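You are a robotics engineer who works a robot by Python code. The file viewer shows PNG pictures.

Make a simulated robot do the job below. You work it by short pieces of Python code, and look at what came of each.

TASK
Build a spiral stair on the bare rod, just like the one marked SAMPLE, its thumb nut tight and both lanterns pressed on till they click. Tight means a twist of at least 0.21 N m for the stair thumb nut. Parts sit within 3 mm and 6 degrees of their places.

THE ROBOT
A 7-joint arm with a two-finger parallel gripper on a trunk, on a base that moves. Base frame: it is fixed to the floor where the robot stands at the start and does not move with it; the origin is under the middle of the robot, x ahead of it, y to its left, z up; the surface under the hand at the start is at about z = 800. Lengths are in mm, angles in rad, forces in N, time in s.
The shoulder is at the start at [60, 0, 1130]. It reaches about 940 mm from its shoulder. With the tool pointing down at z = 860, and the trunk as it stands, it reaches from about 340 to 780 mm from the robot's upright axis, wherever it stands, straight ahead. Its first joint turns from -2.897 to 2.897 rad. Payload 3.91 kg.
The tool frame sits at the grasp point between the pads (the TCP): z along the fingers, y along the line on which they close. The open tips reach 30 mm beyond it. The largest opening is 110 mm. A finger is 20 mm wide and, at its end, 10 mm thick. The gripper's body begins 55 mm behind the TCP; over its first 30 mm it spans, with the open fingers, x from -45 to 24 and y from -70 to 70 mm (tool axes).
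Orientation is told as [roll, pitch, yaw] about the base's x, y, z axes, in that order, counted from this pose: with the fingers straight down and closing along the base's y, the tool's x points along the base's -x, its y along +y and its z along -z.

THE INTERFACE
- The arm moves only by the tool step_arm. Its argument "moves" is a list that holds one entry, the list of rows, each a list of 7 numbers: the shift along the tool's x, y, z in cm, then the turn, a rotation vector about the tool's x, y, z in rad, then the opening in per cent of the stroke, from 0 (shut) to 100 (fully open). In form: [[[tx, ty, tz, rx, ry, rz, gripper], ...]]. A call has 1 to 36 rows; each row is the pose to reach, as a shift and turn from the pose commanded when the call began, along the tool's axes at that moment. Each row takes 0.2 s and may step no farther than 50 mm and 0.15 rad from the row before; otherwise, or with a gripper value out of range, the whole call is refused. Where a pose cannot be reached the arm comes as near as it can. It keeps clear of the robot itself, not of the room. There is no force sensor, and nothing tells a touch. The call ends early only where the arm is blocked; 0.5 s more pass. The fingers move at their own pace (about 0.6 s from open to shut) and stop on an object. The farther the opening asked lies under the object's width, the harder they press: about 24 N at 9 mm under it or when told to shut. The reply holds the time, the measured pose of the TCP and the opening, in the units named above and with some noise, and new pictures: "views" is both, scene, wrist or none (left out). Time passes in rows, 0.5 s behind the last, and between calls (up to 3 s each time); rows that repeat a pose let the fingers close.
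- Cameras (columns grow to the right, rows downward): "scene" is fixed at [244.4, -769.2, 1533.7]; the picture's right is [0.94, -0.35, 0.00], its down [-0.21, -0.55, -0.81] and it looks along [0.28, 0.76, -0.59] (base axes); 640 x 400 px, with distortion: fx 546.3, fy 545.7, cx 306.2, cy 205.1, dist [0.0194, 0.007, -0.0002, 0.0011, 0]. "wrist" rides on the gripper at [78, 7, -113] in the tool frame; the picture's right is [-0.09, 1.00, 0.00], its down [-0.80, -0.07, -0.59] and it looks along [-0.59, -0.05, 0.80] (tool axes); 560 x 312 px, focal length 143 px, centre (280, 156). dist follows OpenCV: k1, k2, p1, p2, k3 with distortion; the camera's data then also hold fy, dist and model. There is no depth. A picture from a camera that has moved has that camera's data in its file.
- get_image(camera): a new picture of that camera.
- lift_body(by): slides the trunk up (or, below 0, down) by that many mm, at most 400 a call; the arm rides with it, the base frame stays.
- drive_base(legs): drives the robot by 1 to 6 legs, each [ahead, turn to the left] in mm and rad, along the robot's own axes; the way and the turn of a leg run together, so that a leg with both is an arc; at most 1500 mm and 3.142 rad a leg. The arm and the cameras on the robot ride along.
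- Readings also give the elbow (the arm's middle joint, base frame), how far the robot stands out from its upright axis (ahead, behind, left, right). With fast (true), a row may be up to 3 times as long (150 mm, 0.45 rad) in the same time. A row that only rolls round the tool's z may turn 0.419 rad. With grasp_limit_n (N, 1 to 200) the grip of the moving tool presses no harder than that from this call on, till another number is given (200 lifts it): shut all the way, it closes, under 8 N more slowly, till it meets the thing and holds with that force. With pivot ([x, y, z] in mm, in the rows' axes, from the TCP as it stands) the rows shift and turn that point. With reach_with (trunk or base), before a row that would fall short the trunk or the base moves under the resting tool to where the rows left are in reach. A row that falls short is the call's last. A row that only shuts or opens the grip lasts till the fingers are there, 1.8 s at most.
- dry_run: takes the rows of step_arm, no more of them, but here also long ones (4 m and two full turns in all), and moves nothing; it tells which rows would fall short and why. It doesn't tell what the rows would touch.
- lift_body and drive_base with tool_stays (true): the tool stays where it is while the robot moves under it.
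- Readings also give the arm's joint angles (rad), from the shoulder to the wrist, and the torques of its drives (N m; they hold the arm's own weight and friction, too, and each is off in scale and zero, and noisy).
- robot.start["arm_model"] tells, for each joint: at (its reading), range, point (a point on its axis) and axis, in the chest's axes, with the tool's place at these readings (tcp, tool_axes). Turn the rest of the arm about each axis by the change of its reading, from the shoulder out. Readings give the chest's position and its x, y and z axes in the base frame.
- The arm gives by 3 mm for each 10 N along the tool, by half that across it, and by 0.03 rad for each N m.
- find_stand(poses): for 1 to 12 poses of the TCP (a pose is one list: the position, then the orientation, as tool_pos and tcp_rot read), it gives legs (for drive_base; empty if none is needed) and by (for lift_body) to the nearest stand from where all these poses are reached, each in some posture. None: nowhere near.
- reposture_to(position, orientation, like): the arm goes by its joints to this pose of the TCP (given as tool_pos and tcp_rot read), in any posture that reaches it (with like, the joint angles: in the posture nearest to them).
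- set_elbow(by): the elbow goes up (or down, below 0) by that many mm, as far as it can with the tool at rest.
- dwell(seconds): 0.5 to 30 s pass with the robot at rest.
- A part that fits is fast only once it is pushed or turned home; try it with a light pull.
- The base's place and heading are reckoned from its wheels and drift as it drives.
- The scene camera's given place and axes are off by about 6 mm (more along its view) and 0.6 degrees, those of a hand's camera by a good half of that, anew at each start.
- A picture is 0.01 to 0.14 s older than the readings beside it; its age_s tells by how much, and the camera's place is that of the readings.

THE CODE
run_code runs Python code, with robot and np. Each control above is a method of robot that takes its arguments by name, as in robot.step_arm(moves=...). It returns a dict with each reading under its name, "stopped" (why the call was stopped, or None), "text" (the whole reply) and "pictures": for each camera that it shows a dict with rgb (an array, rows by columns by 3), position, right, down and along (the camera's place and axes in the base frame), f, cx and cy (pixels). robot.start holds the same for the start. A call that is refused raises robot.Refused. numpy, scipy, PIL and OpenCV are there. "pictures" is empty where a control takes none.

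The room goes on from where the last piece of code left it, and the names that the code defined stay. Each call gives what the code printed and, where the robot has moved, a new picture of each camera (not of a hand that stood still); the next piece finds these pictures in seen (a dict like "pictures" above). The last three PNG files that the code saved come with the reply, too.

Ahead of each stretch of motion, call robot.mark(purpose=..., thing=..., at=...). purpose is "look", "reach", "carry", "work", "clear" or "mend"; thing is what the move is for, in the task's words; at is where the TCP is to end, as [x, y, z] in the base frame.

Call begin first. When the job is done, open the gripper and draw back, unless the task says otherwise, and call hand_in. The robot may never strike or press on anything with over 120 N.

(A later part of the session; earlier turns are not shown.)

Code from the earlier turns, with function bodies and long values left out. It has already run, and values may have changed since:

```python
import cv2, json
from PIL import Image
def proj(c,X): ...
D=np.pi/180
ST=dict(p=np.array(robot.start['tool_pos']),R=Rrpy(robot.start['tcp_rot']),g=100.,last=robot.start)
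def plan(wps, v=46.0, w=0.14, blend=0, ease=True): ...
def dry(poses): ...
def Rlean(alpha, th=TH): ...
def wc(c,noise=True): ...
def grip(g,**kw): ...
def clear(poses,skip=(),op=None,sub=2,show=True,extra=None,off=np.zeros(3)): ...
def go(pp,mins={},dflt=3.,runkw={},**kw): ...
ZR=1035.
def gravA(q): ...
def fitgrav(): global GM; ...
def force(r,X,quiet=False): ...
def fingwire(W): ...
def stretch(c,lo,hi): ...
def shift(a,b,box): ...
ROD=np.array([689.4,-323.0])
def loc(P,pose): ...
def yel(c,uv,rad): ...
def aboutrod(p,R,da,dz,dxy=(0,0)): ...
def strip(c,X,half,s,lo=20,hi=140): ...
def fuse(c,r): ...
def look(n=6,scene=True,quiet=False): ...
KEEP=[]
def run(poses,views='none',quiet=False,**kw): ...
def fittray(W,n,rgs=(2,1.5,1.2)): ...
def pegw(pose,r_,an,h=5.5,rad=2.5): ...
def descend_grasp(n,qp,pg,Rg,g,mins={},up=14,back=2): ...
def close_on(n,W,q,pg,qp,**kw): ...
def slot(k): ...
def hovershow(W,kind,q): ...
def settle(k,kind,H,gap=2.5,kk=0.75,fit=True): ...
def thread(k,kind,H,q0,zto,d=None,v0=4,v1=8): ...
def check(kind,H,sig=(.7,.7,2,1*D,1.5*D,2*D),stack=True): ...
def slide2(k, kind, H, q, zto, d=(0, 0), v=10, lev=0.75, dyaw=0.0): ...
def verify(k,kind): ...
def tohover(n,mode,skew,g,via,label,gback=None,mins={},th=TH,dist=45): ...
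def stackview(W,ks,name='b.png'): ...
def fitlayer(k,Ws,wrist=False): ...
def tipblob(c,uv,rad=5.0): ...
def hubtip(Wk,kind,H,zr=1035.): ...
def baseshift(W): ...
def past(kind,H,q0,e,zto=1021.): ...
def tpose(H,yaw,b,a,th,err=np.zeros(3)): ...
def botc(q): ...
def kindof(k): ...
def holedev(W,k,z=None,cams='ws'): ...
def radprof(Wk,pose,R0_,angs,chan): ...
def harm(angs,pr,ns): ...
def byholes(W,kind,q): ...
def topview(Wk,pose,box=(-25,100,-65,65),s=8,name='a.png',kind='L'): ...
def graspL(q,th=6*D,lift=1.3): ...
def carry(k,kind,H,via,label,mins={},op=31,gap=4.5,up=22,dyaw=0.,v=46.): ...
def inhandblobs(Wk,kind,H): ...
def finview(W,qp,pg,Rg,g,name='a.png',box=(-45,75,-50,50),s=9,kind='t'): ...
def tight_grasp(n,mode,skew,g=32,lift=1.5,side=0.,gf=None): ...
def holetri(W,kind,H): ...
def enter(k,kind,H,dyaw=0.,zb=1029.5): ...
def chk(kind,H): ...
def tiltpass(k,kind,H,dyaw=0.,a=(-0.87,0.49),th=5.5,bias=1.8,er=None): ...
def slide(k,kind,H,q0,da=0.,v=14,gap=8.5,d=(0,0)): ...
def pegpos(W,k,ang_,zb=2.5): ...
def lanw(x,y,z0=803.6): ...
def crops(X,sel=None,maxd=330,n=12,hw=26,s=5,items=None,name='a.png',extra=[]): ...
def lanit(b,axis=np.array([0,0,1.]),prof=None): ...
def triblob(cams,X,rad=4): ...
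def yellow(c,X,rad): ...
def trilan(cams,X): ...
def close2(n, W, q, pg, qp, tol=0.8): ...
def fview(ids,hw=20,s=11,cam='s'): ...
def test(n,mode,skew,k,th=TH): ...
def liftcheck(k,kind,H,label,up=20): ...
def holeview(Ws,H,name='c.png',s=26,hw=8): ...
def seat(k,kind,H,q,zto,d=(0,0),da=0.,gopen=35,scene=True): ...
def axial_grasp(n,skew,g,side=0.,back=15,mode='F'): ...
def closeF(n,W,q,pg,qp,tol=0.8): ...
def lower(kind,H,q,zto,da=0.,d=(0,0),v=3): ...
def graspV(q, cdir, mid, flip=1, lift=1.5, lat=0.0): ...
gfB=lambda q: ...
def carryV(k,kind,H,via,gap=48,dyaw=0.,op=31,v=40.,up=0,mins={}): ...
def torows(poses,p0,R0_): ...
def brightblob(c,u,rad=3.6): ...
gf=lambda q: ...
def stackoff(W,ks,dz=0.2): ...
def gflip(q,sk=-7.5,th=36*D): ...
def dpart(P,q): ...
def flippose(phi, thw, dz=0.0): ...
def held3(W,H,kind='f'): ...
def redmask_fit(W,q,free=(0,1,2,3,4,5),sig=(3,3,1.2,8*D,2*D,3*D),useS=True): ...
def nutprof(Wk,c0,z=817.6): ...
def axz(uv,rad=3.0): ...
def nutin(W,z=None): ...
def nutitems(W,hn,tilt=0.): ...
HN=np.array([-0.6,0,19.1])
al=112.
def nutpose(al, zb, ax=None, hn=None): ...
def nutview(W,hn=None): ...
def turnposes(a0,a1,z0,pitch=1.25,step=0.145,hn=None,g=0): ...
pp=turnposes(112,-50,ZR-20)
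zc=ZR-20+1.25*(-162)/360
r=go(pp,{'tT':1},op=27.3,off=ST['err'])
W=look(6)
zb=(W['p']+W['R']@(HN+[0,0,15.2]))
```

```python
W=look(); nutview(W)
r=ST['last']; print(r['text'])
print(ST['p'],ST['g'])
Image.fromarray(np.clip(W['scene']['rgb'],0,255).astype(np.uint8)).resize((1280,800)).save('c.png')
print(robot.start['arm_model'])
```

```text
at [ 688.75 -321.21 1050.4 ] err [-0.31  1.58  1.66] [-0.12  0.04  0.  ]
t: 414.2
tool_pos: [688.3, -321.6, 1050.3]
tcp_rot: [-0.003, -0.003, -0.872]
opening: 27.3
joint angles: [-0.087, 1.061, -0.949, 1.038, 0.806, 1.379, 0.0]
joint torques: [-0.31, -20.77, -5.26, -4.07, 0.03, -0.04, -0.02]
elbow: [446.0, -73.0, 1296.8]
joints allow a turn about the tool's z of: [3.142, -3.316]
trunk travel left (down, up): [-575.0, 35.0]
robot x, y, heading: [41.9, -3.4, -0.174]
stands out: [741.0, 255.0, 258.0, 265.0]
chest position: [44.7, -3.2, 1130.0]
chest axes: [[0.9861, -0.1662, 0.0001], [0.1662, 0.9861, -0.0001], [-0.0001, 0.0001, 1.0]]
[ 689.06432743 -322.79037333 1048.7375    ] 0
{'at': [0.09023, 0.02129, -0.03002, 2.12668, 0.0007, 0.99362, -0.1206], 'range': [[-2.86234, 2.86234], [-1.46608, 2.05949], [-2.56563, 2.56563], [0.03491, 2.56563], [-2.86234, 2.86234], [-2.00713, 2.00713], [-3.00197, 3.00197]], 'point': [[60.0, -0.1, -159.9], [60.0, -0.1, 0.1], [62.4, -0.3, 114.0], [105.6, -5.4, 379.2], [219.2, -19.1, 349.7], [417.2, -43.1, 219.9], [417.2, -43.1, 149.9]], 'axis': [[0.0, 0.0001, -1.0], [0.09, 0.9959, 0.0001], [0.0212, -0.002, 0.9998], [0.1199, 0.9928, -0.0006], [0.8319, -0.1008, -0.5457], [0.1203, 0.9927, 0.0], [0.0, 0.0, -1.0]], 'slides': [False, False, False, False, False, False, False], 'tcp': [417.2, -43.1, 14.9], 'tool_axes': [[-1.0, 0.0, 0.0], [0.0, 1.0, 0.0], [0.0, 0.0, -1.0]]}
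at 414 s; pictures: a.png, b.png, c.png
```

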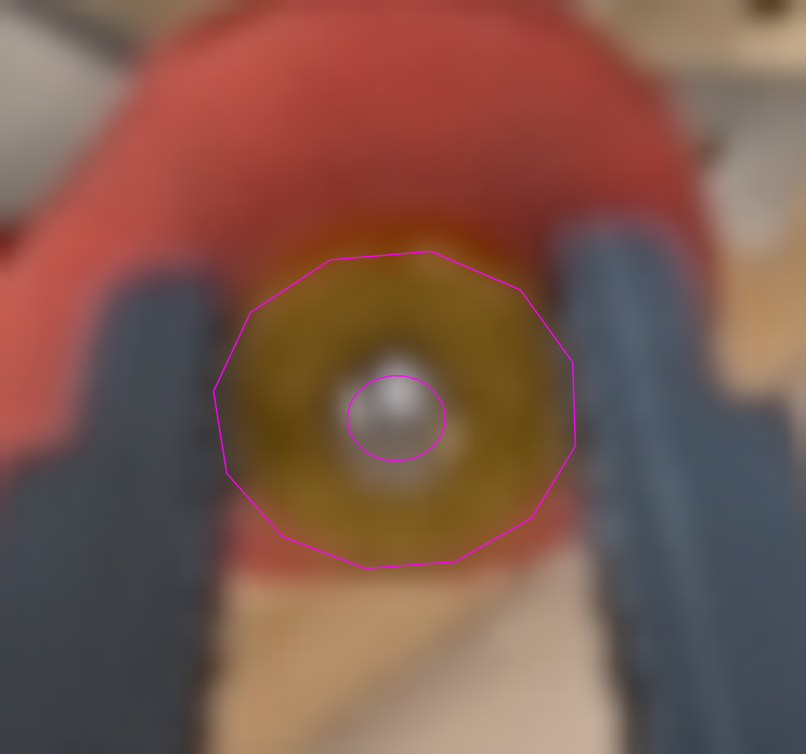

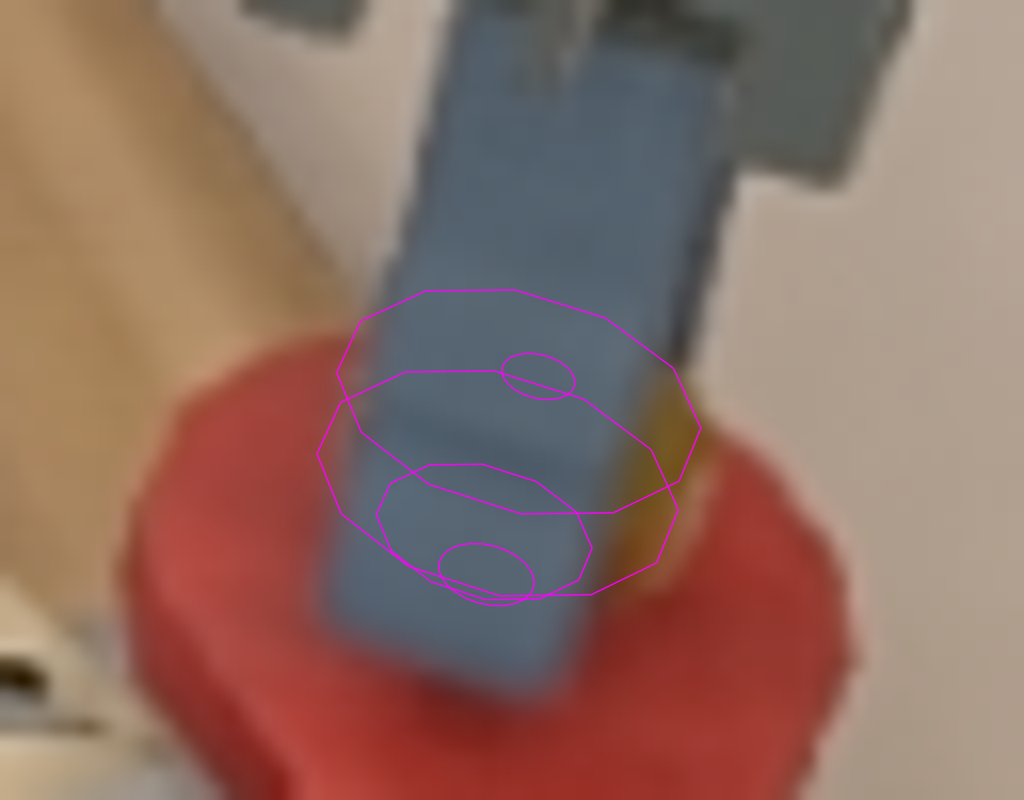

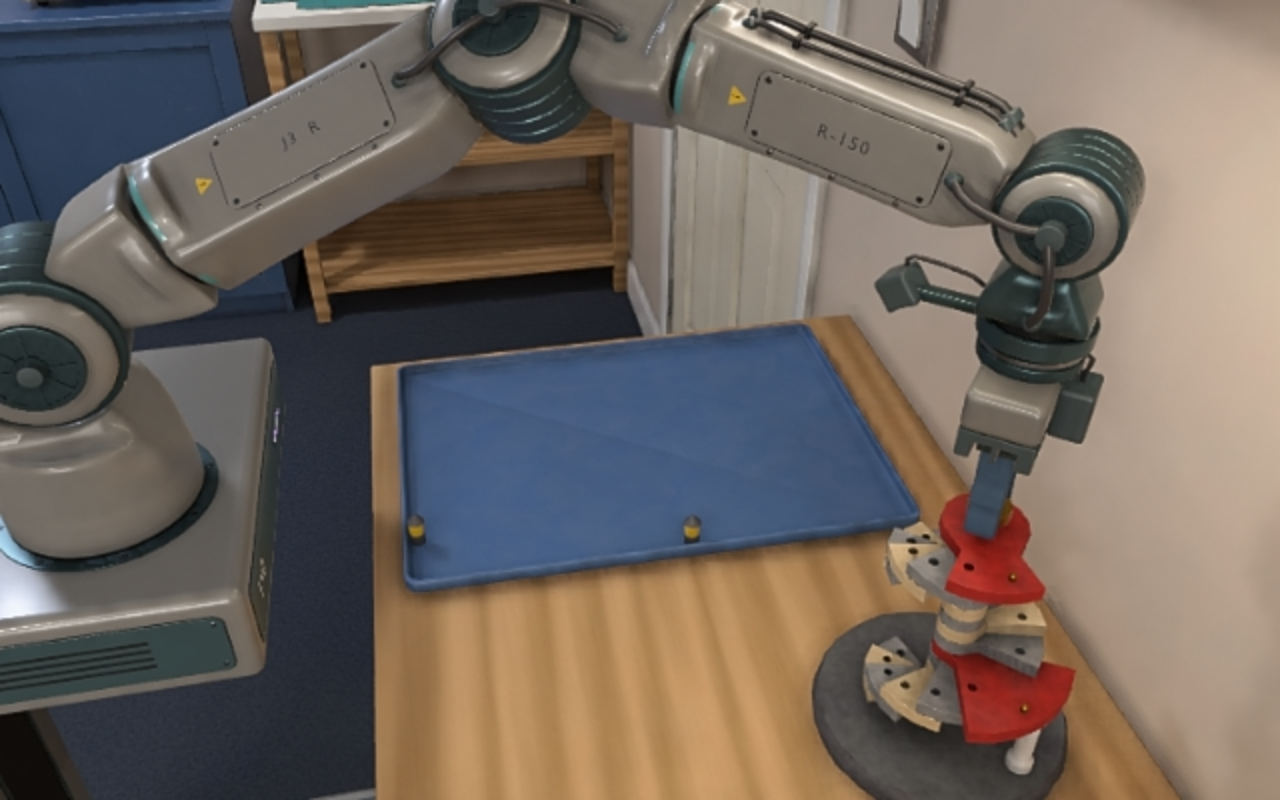

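```python
pp=turnposes(-50,-210,zc)
print(clear(pp,skip=('rod',),op=28)); print(dry(pp))
r=run(pp); zc=zc-1.25*160/360
F=force(r,np.r_[ROD,1020]); W=look(); nutview(W); print('underside',(W['p']+W['R']@(HN+[0,0,15.2])).round(2),'cmd',zc)
```

```text
clear {'tT': 6.9, 't15': 18.9}
{'tT': 6.9, 't15': 18.9}
every row is in reach
t 418.7 open 27.3 q [-0.16  1.22 -1.29  1.03  1.12  1.52  2.69] chest z 1131.9
F on hand [ 1.  -0.5  4.9] dtau [ 0.21  2.93  1.4   1.14 -0.02  0.27  0.01]
at [ 689.63 -322.62 1049.54] err [-0.34  0.93  1.35] [ 0.16  0.08 -0.16]
underside [ 689.06 -322.22 1015.24] cmd 1013.8819444444445
at 419 s; pictures: scene, wrist, a.png, b.png
```

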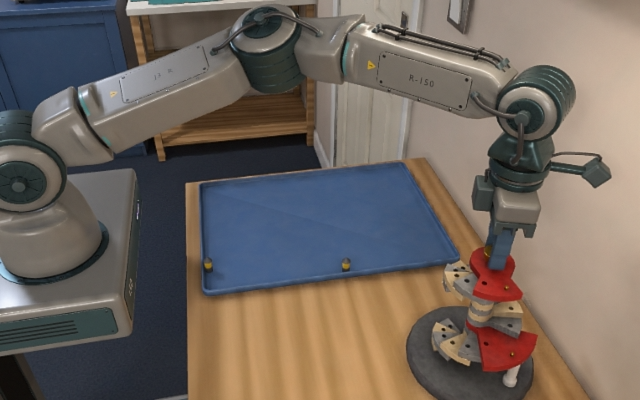

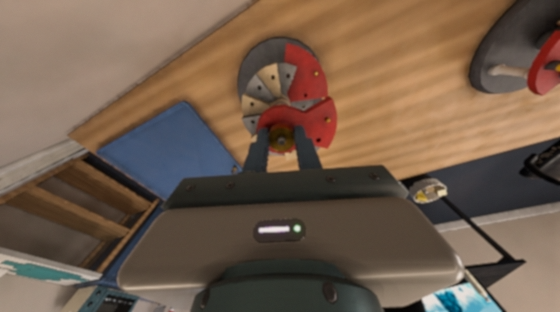

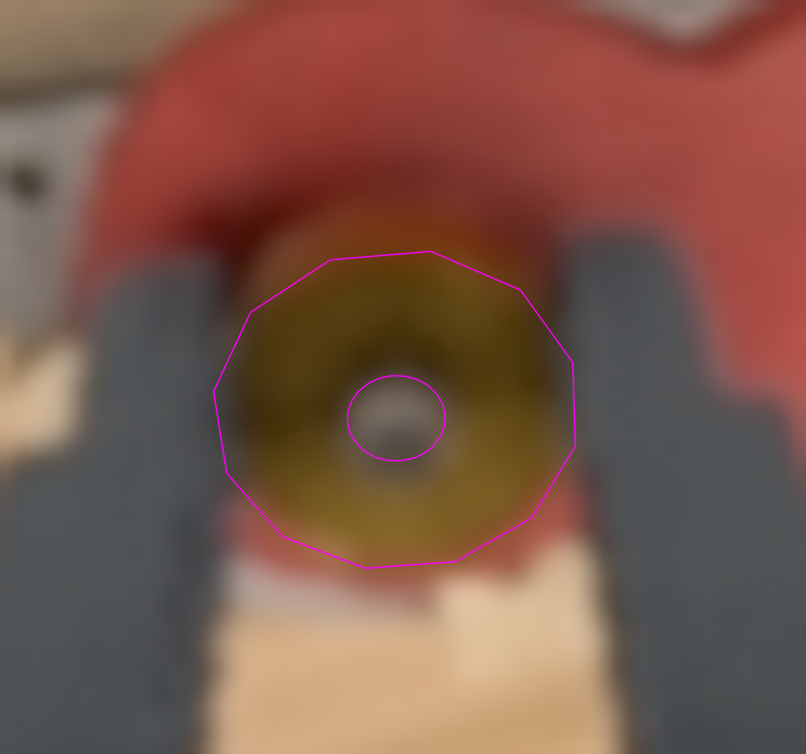

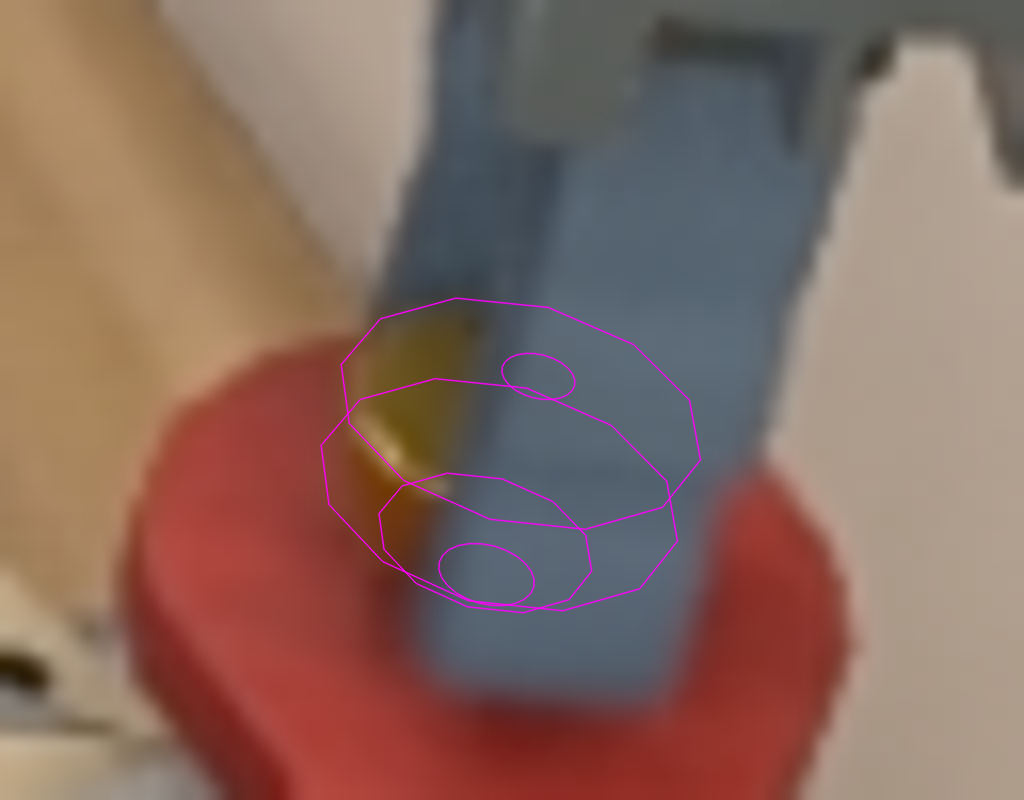

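```python
HN0=np.array([0,0,19.1])
def backstroke(a0,a1,zb,g=38,step=0.39):
    p,_=nutpose(a0,zb,hn=HN0)
    n_=int(np.ceil(abs(a1-a0)*D/step))+1; ts=np.clip((np.arange(1,n_+1)-0.5)/(n_-1),0,1); ts[-1]=1
    return [(ST['p'],ST['R'],g),(p,Rlean(a0,0),g)]+[(p,Rlean(a0+(a1-a0)*t,0),g) for t in ts]
pp=backstroke(-210,120,1015.2)
print(clear(pp,skip=('rod',))); t=dry(pp); print(t)
if 'every row' in t:
    r=run(pp); F=force(r,np.r_[ROD,1020]); W=look(); nutview(W,HN0); print('underside',(W['p']+W['R']@(HN0+[0,0,15.2])).round(2))
```

```text
clear {'tT': 6.9, 'pinT': 16.3, 't15': 16.9}
{'tT': 6.9, 'pinT': 16.3, 't15': 16.9}
every row is in reach
t 422.9 open 42.0 q [ 0.11  0.93 -0.44  1.03  0.37  1.25 -2.78] chest z 1131.5
F on hand [ 0.3  0.  -0.6] dtau [ 0.26 -0.65 -0.07  0.14  0.02  0.02  0.08]
at [ 689.86 -321.89 1048.  ] err [ 0.41  1.36 -1.5 ] [0.2  0.03 0.33]
underside [ 689.84 -321.77 1013.7 ]
at 423 s; pictures: scene, wrist, a.png, b.png
```

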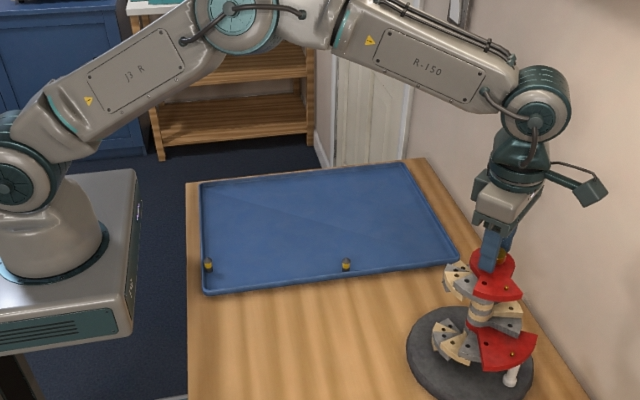

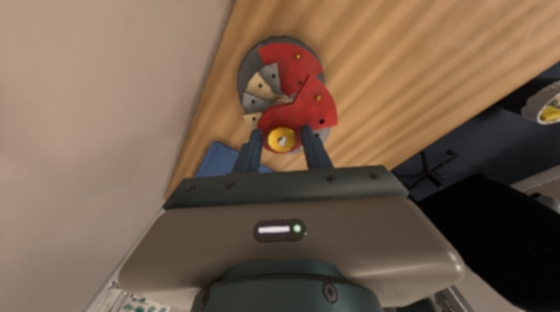

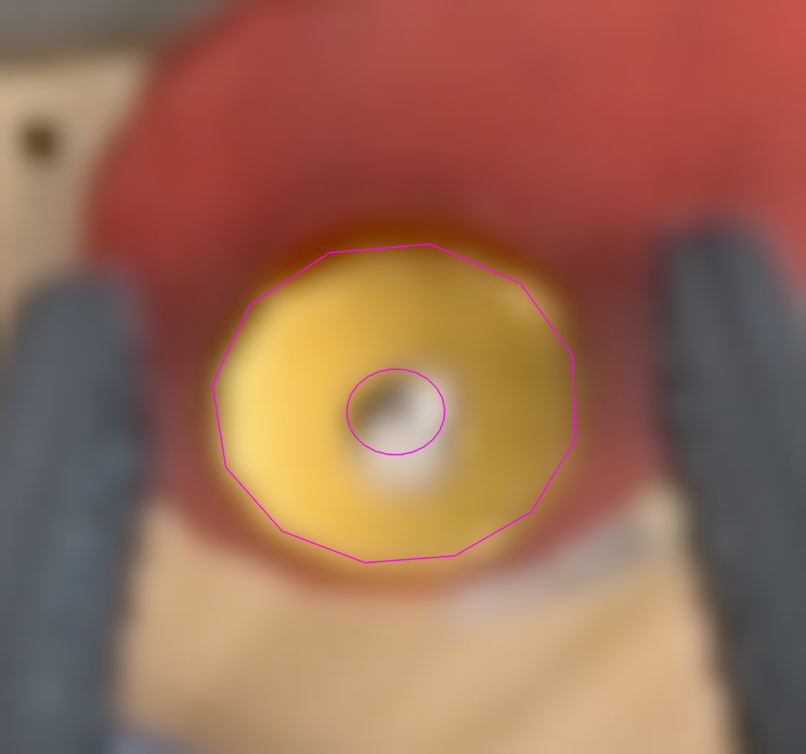

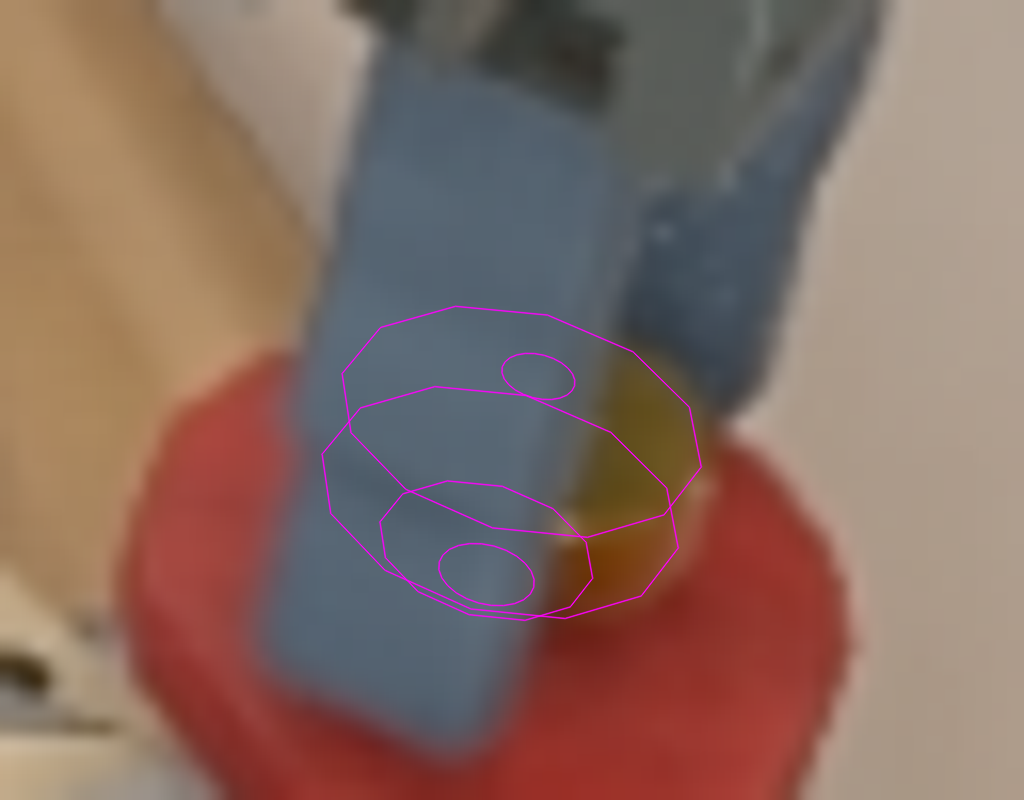

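```python
def tq(r): 
    q=r['joint angles']; return float(((np.array(r['joint torques'])-GM[12:])/(1+GM[5:12])-gravA(q)@GM[:5])[6])
def state(r):
    F=force(r,np.r_[ROD,1020],quiet=True); q=r['joint angles']
    print('t',r['t'],'open',r['opening'],'z',r['tool_pos'][2],'cmd',round(ST['p'][2],2),'yaw err',round(((r['tcp_rot'][2]-np.arctan2(-ST['R'][1,0],-ST['R'][0,0])+np.pi)%(2*np.pi)-np.pi)/D,2),'F',F.round(1),'tau7',round(tq(r),3),'raw',r['joint torques'][6],'q7',q[6]); return F
r=grip(0,quiet=True); state(r)
zc=1013.4; al=120
for a1 in (10,-100):
    r=run(turnposes(al,a1,zc,pitch=1.5,hn=HN0),quiet=True); zc+=1.5*(a1-al)/360; al=a1; state(r)
    if abs(tq(r))>0.12: break
W=look(); nutview(W,HN0)
```

```text
t 423.5 open 29.0 z 1049.1 cmd 1049.5 yaw err 0.15 F [ 0.1 -0.1  0.1] tau7 0.02 raw 0.01 q7 -2.772
t 426.9 open 29.0 z 1049.3 cmd 1047.24 yaw err 0.03 F [-1.9  1.2  4.9] tau7 0.03 raw 0.02 q7 -0.988
t 430.2 open 27.1 z 1046.4 cmd 1046.78 yaw err 0.13 F [1.3 1.3 2.5] tau7 0.06 raw 0.05 q7 0.827
at [ 688.55 -322.03 1048.07] err [-0.9   1.22  1.29] [-0.03 -0.09  0.15]
at 430 s; pictures: scene, wrist, a.png, b.png
```

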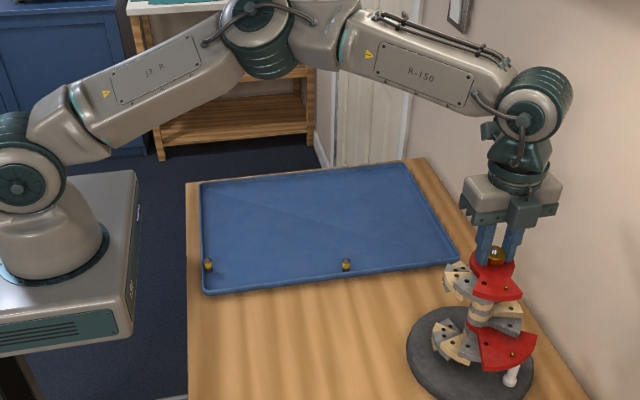

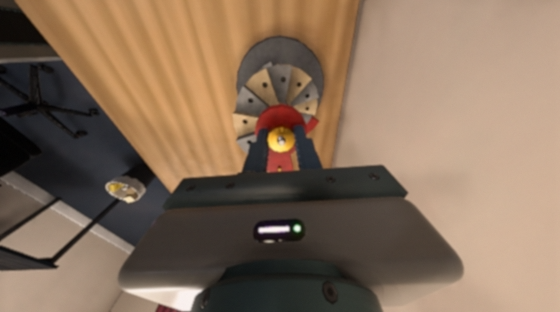

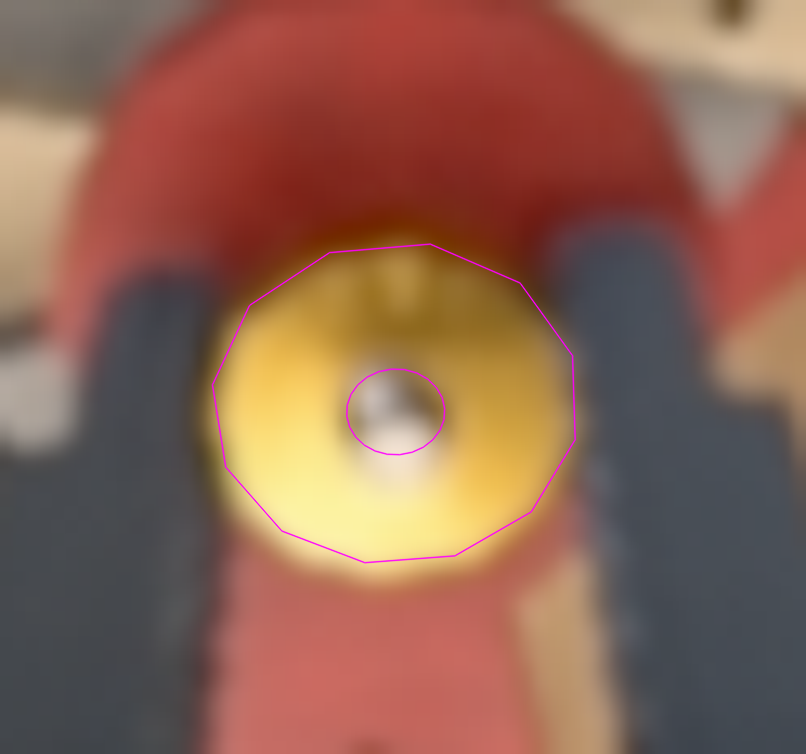

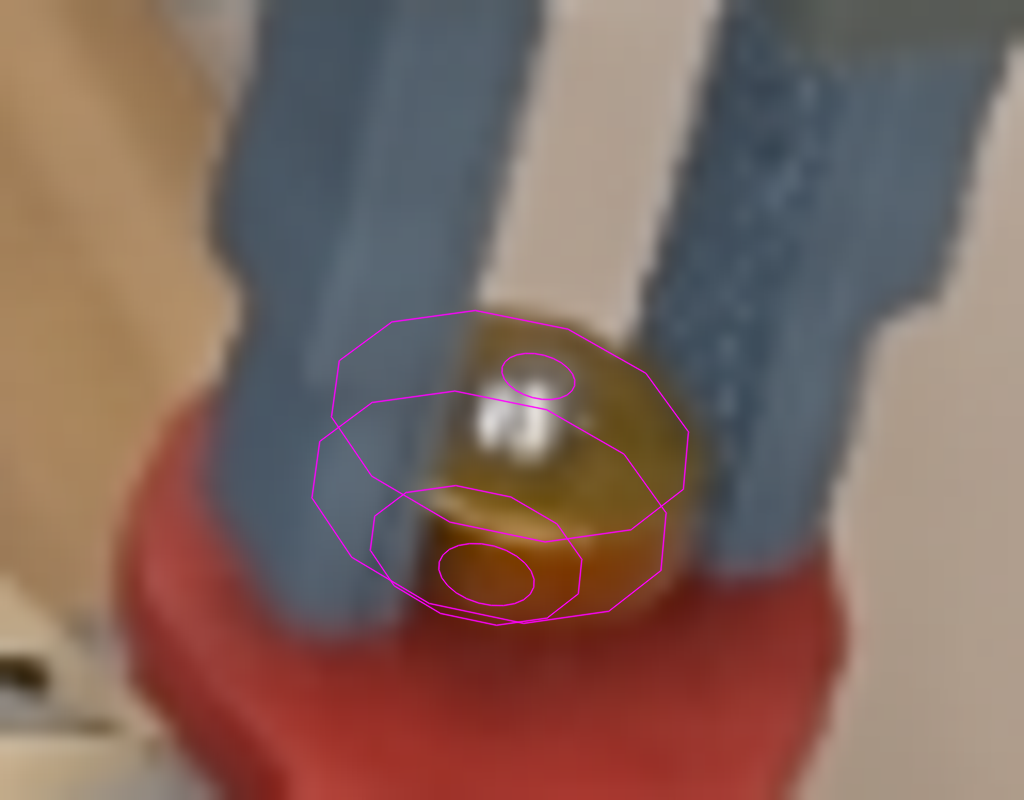

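```python
g=robot.get_image(camera='wrist'); print(g['text']); print(g.keys())
```

```text
taken
dict_keys(['stopped', 'text', 'taken', 'pictures'])
at 430 s; pictures: none, as the robot has not moved
```

```python
def sidebyside(Ws,box,s=10,fn='a.png',gam=0.7):
    ims=[]
    for W_ in Ws:
        im=np.clip(255*(W_['scene']['rgb']/255)**gam,0,255).astype(np.uint8)[box[1]:box[3],box[0]:box[2]]
        im=cv2.resize(im,None,fx=s,fy=s,interpolation=cv2.INTER_CUBIC)
        for y in range(0,im.shape[0],5*s): im[y,::4]=(255,255,255)
        ims.append(im)
    Image.fromarray(np.hstack(ims)).save(fn)
u=proj(wc(W['scene']),np.r_[ROD,1030])[0].astype(int); print(u)
Ws=[k for k in KEEP[-6:] if 'scene' in k]
for k in Ws: print(k['p'].round(2))
sidebyside(Ws[-4:],(u[0]-16,u[1]-14,u[0]+18,u[1]+22),12)
sidebyside([Ws[-4],Ws[-1]],(u[0]-60,u[1]-14,u[0]+50,u[1]+135),6,'b.png')
```

```text
[494 252]
[ 689.03 -323.1  1051.08]
[ 688.75 -321.21 1050.4 ]
[ 688.75 -321.21 1050.4 ]
[ 689.63 -322.62 1049.54]
[ 689.86 -321.89 1048.  ]
[ 688.55 -322.03 1048.07]
at 430 s; pictures: a.png, b.png
```

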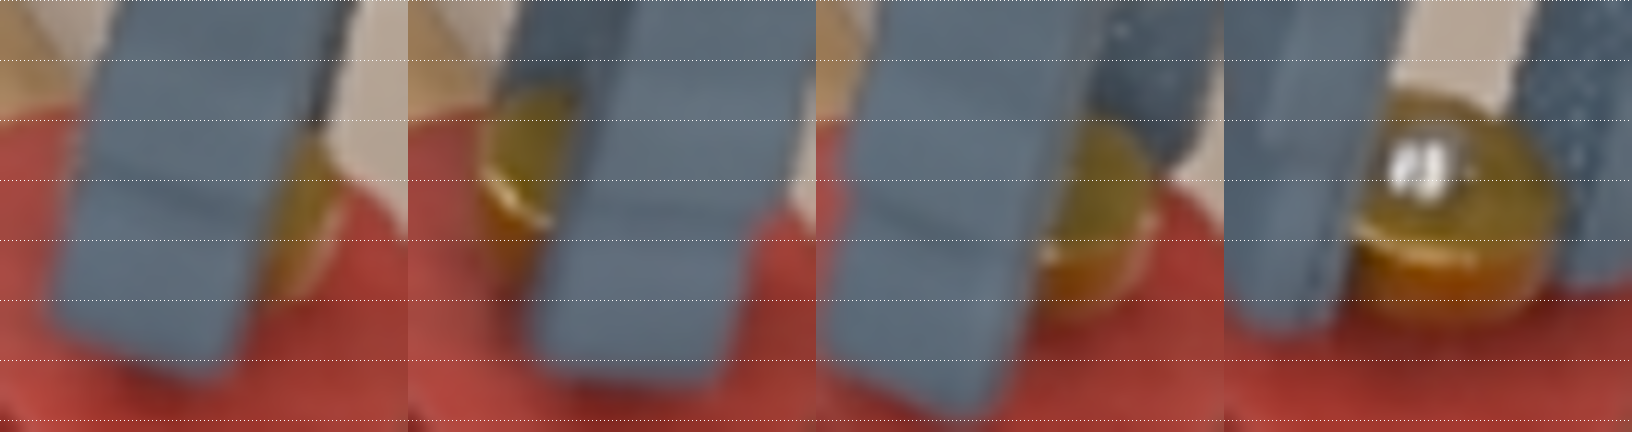

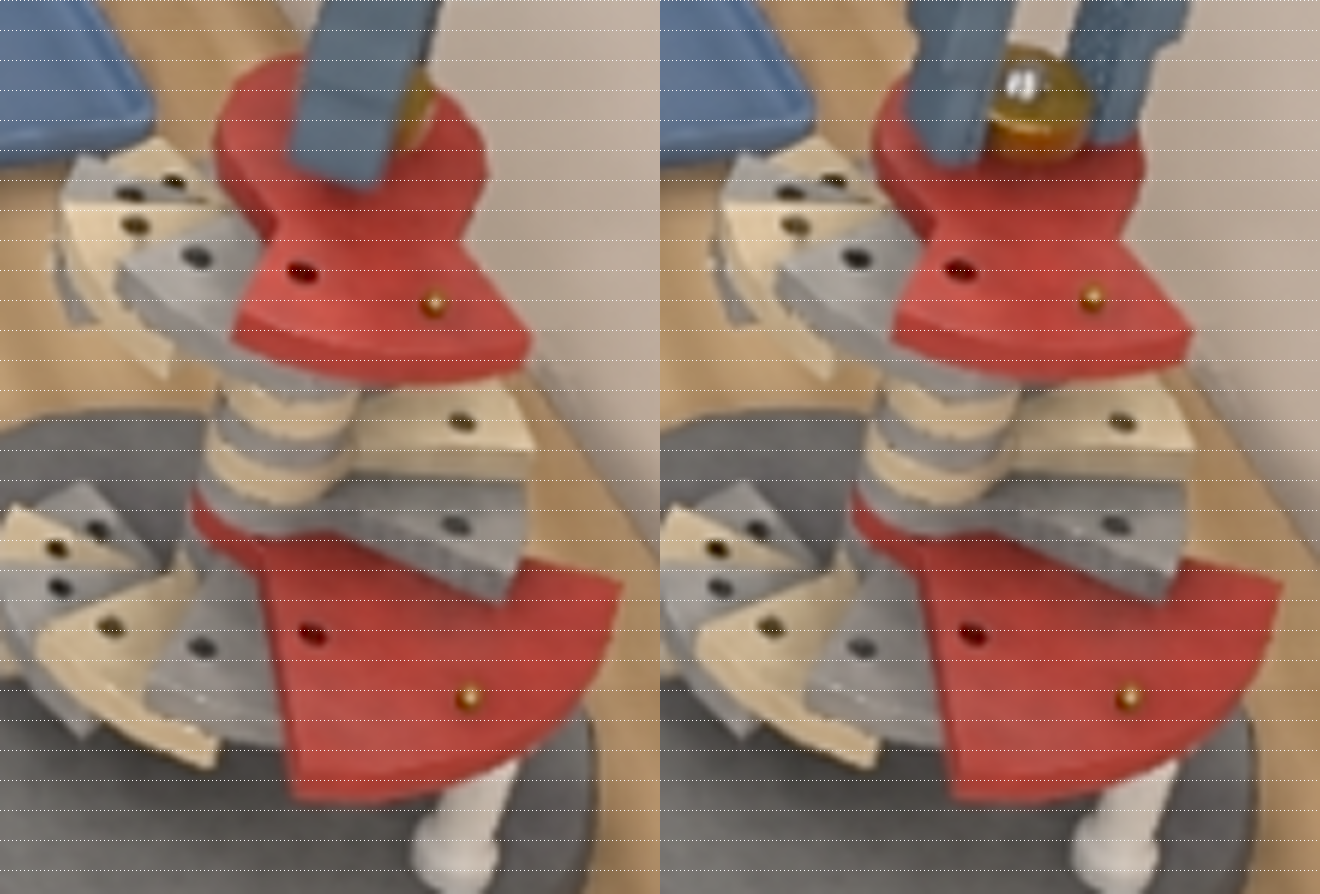

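```python
for a1 in (-137,-174,-210):
    r=run(turnposes(al,a1,zc,pitch=1.25,hn=HN0),quiet=True); zc+=1.25*(a1-al)/360; al=a1; state(r)
    if abs(tq(r))>0.14: break
W=look(); 
sidebyside([KEEP[-2],KEEP[-1]],(u[0]-60,u[1]-14,u[0]+50,u[1]+135),6,'b.png')
```

```text
t 431.8 open 27.1 z 1046.3 cmd 1046.65 yaw err 0.12 F [0.9 1.5 2.6] tau7 0.05 raw 0.04 q7 1.447
t 433.3 open 27.1 z 1046.2 cmd 1046.53 yaw err 0.22 F [1.2 1.7 2.5] tau7 0.03 raw 0.02 q7 2.072
t 434.8 open 27.1 z 1046.0 cmd 1046.4 yaw err 0.06 F [0.9 1.8 2.5] tau7 0.05 raw 0.04 q7 2.686
at [ 688.98 -321.37 1047.13] err [-0.47  1.88  0.73] [ 0.1  -0.05  0.16]
at 435 s; pictures: scene, wrist, b.png
```

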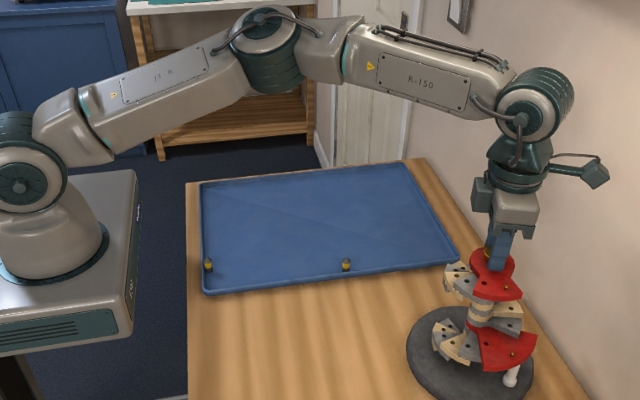

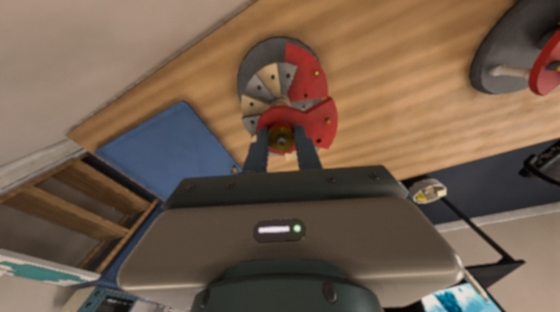

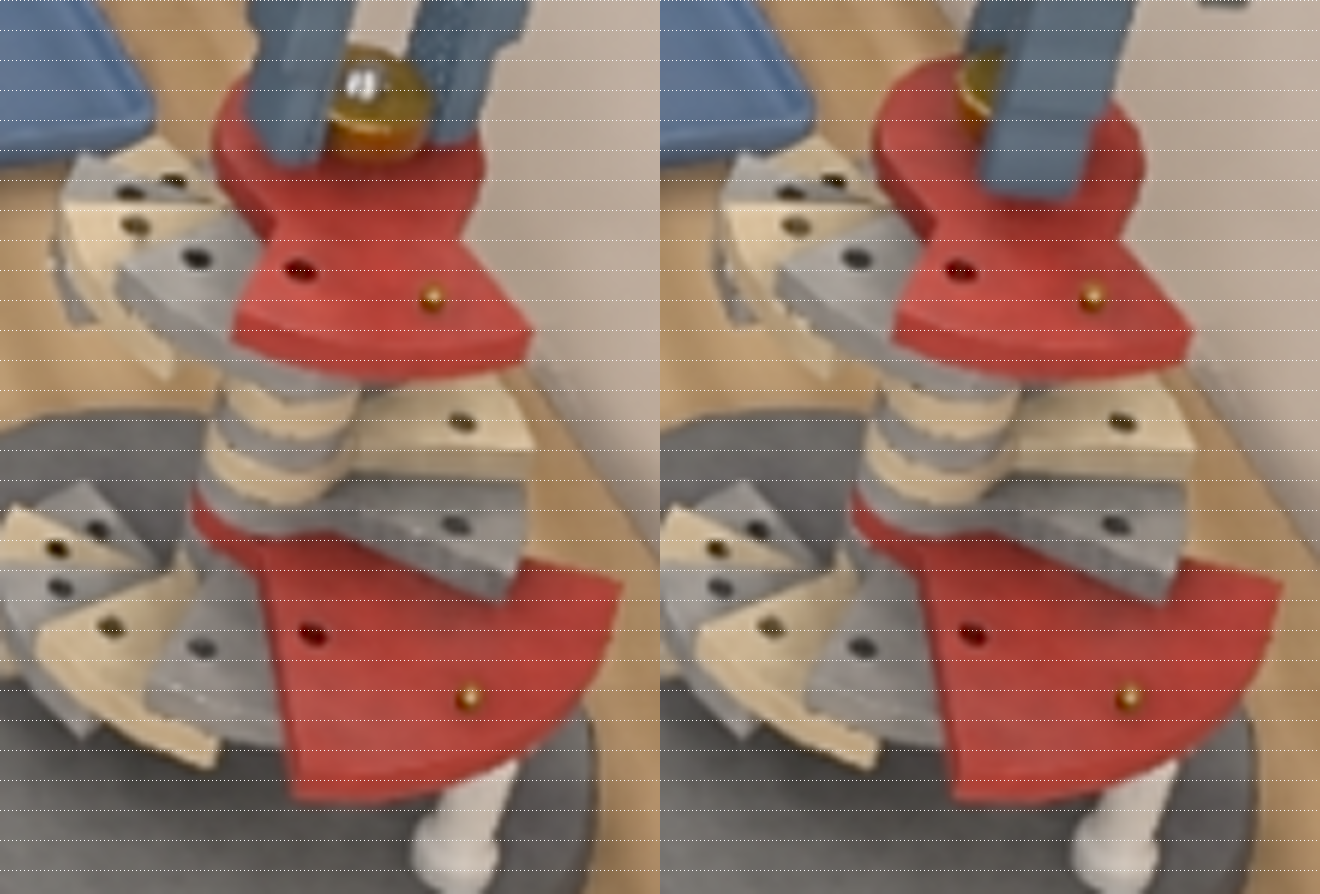

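```python
def backstroke(a0,a1,zb,g=38,step=0.39):
    p,_=nutpose(a0,zb,hn=HN0)
    n_=int(np.ceil(abs(a1-a0)*D/step))+1; ts=np.clip((np.arange(1,n_+1)-0.5)/(n_-1),0,1); ts[-1]=1
    out=[(ST['p'],ST['R'],g)]
    if np.linalg.norm(p-ST['p'])>1e-6: out+=[(p,Rlean(a0+2,0),g)]
    return out+[(p,Rlean(a0+2+(a1-a0-2)*t,0),g) for t in ts]+[(p,Rlean(a1,0),g),(p,Rlean(a1,0),0)]
print(zc)
zc+=1.3
r=run(backstroke(-210,120,zc),quiet=True); state(r); al=120; zc-=0.2
for a1 in (65,10,-45,-100):
    r=run(turnposes(al,a1,zc,pitch=1.25,hn=HN0),quiet=True); zc+=1.25*(a1-al)/360; al=a1; state(r)
    if abs(tq(r))>0.13: break
W=look(); 
sidebyside([KEEP[-3],KEEP[-1]],(u[0]-60,u[1]-14,u[0]+50,u[1]+135),6,'b.png')
```

```text
1012.1013888888889
t 439.6 open 28.8 z 1046.3 cmd 1047.7 yaw err 0.09 F [ 0.1 -0.2 -0. ] tau7 0.04 raw 0.03 q7 -2.768
t 441.6 open 28.8 z 1046.1 cmd 1047.31 yaw err 0.15 F [-0.2 -0.3 -0.2] tau7 0.08 raw 0.07 q7 -1.883
t 443.6 open 28.8 z 1045.9 cmd 1047.12 yaw err 0.14 F [-0.4 -1.2  2.1] tau7 0.08 raw 0.07 q7 -0.995
t 445.5 open 28.8 z 1046.3 cmd 1046.93 yaw err 0.19 F [-0.4  0.2 -0.1] tau7 0.07 raw 0.06 q7 -0.086
t 447.4 open 28.8 z 1046.1 cmd 1046.74 yaw err 0.08 F [-0.7 -0.3  0.2] tau7 0.03 raw 0.02 q7 0.826
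at [ 689.25 -321.7  1046.93] err [-0.2   1.55  0.19] [0.08 0.18 0.15]
at 447 s; pictures: scene, wrist, b.png
```

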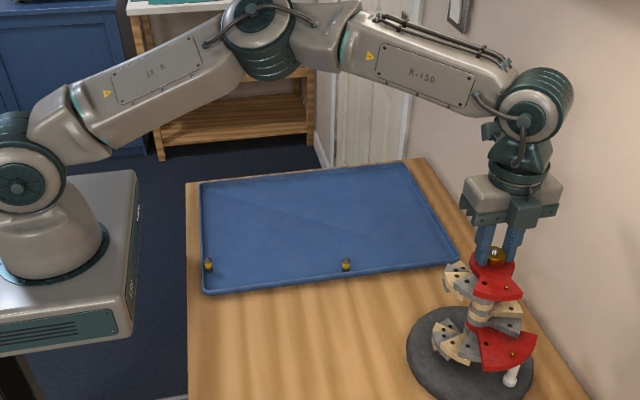

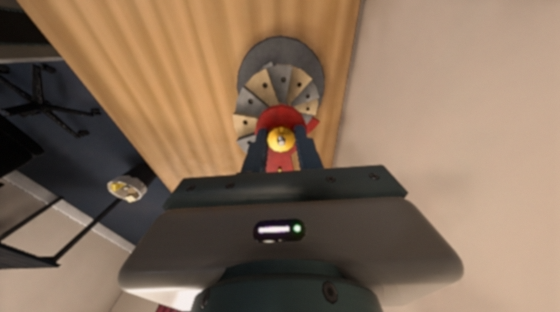

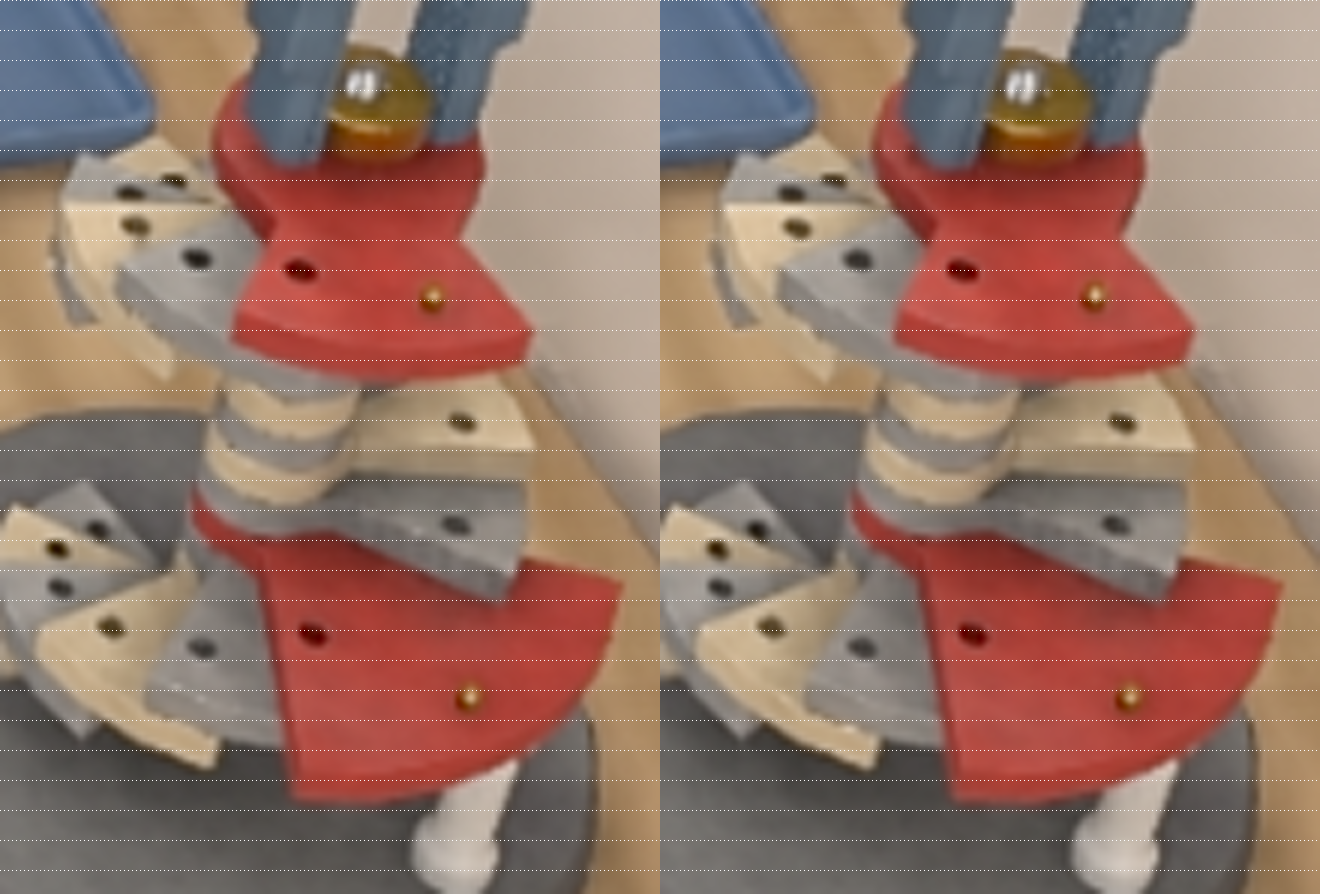

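```python
for a1 in (-137,-174,-210):
    r=run(turnposes(al,a1,zc,pitch=1.25,hn=HN0),quiet=True); zc+=1.25*(a1-al)/360; al=a1; state(r)
    if abs(tq(r))>0.14: break
W=look(); nutview(W,HN0)
sidebyside([KEEP[-3],KEEP[-1]],(u[0]-60,u[1]-14,u[0]+50,u[1]+135),6,'b.png')
```

```text
t 449.0 open 28.7 z 1046.0 cmd 1046.61 yaw err 0.01 F [ 0.2 -0.5  2.7] tau7 0.01 raw 0.0 q7 1.445
t 450.5 open 28.7 z 1045.9 cmd 1046.48 yaw err -0.01 F [0.  0.6 0.3] tau7 0.03 raw 0.02 q7 2.072
t 452.0 open 27.1 z 1045.9 cmd 1046.36 yaw err 0.11 F [ 0.2 -0.2  0.3] tau7 0.05 raw 0.04 q7 2.683
at [ 690.19 -322.15 1045.92] err [ 0.74  1.1  -0.43] [ 0.23 -0.01  0.07]
at 452 s; pictures: scene, wrist, a.png, b.png
```

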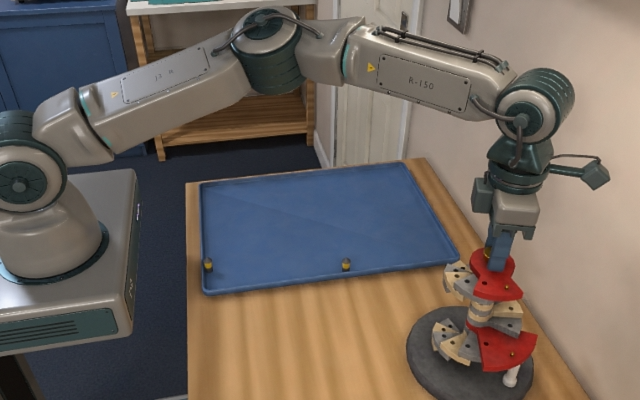

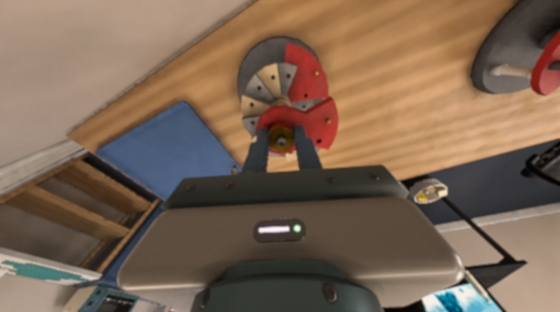

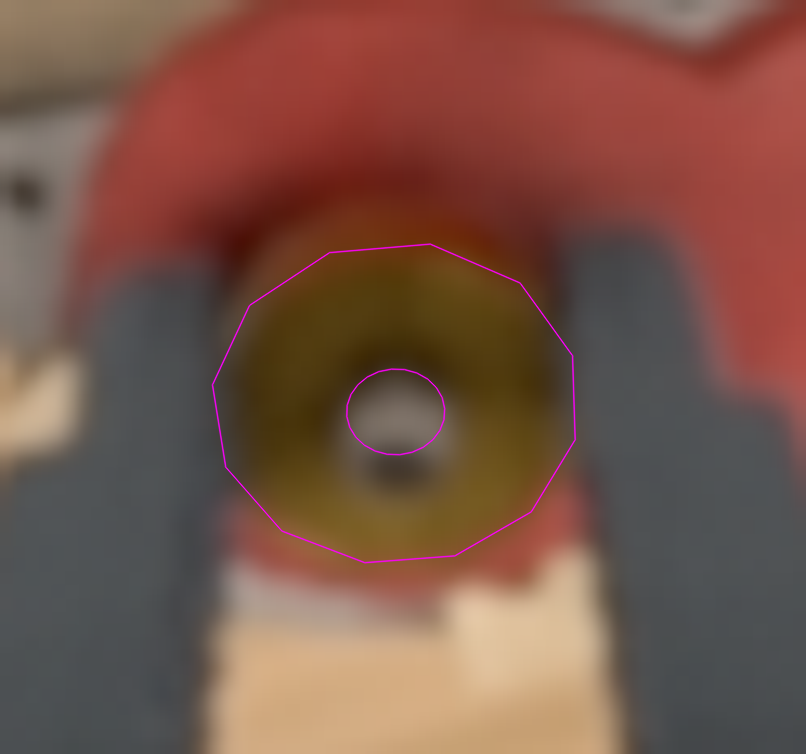

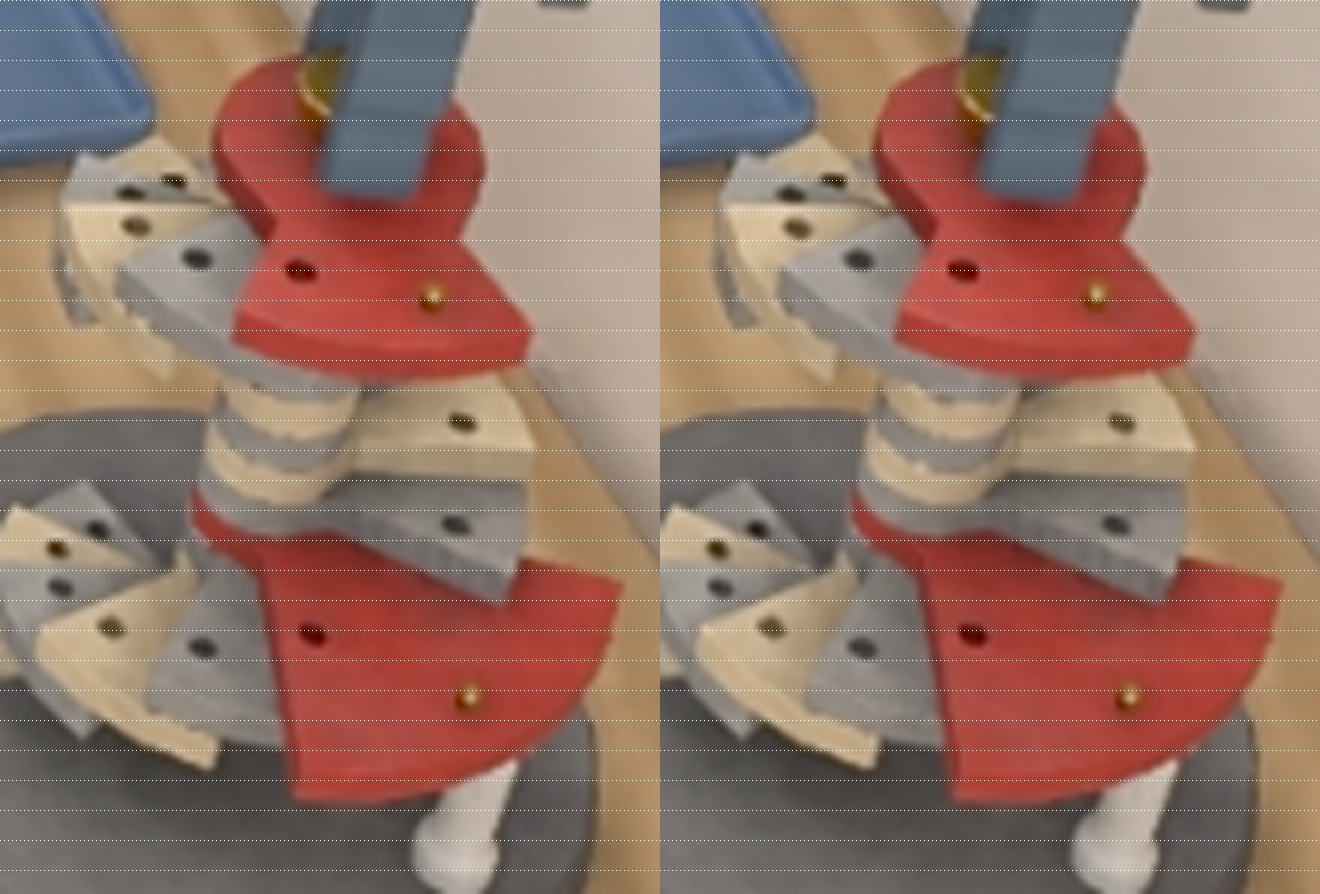

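```python
def stroke(stops,lim=0.13):
    global zc,al
    for a1 in stops:
        r=run(turnposes(al,a1,zc,pitch=1.25,hn=HN0),quiet=True); zc+=1.25*(a1-al)/360; al=a1; print('al',al,end=' '); state(r)
        if abs(tq(r))>lim: break
    return r
r=run(backstroke(-210,120,zc),quiet=True); state(r); al=120; zc-=0.3
r=stroke((73,26,-21,-68,-115,-162,-210))
W=look(); nutview(W,HN0)
sidebyside([KEEP[-2],KEEP[-1]],(u[0]-60,u[1]-14,u[0]+50,u[1]+135),6,'b.png')
```

```text
t 456.6 open 28.6 z 1046.1 cmd 1046.36 yaw err 0.21 F [ 0.3 -0.1 -0.3] tau7 0.05 raw 0.04 q7 -2.78
al 73 t 458.4 open 28.8 z 1045.8 cmd 1045.89 yaw err 0.17 F [ 0.6 -0.5  2.5] tau7 0.07 raw 0.06 q7 -2.021
al 26 t 460.2 open 28.8 z 1047.3 cmd 1045.73 yaw err 0.01 F [ 0.2 -0.4  2.8] tau7 0.06 raw 0.05 q7 -1.257
al -21 t 462.0 open 28.7 z 1047.1 cmd 1045.57 yaw err -0.2 F [ 0.1 -0.6  0.3] tau7 0.04 raw 0.03 q7 -0.483
al -68 t 463.7 open 28.7 z 1046.9 cmd 1045.4 yaw err 0.1 F [ 0.1 -0.3 -0. ] tau7 0.08 raw 0.07 q7 0.29
al -115 t 465.4 open 27.3 z 1045.6 cmd 1045.24 yaw err 0.18 F [-0.3 -0.4  0. ] tau7 0.07 raw 0.06 q7 1.068
al -162 t 467.2 open 27.3 z 1045.5 cmd 1045.08 yaw err -0.09 F [-0.4 -0.2 -0.2] tau7 0.0 raw -0.01 q7 1.871
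al -210 t 468.9 open 27.3 z 1045.3 cmd 1044.91 yaw err -0.11 F [ 0.6 -1.   2.6] tau7 0.02 raw 0.01 q7 2.686
at [ 689.35 -322.6  1045.62] err [-0.1   0.65  0.71] [-0.04  0.15 -0.09]
at 469 s; pictures: scene, wrist, a.png, b.png
```

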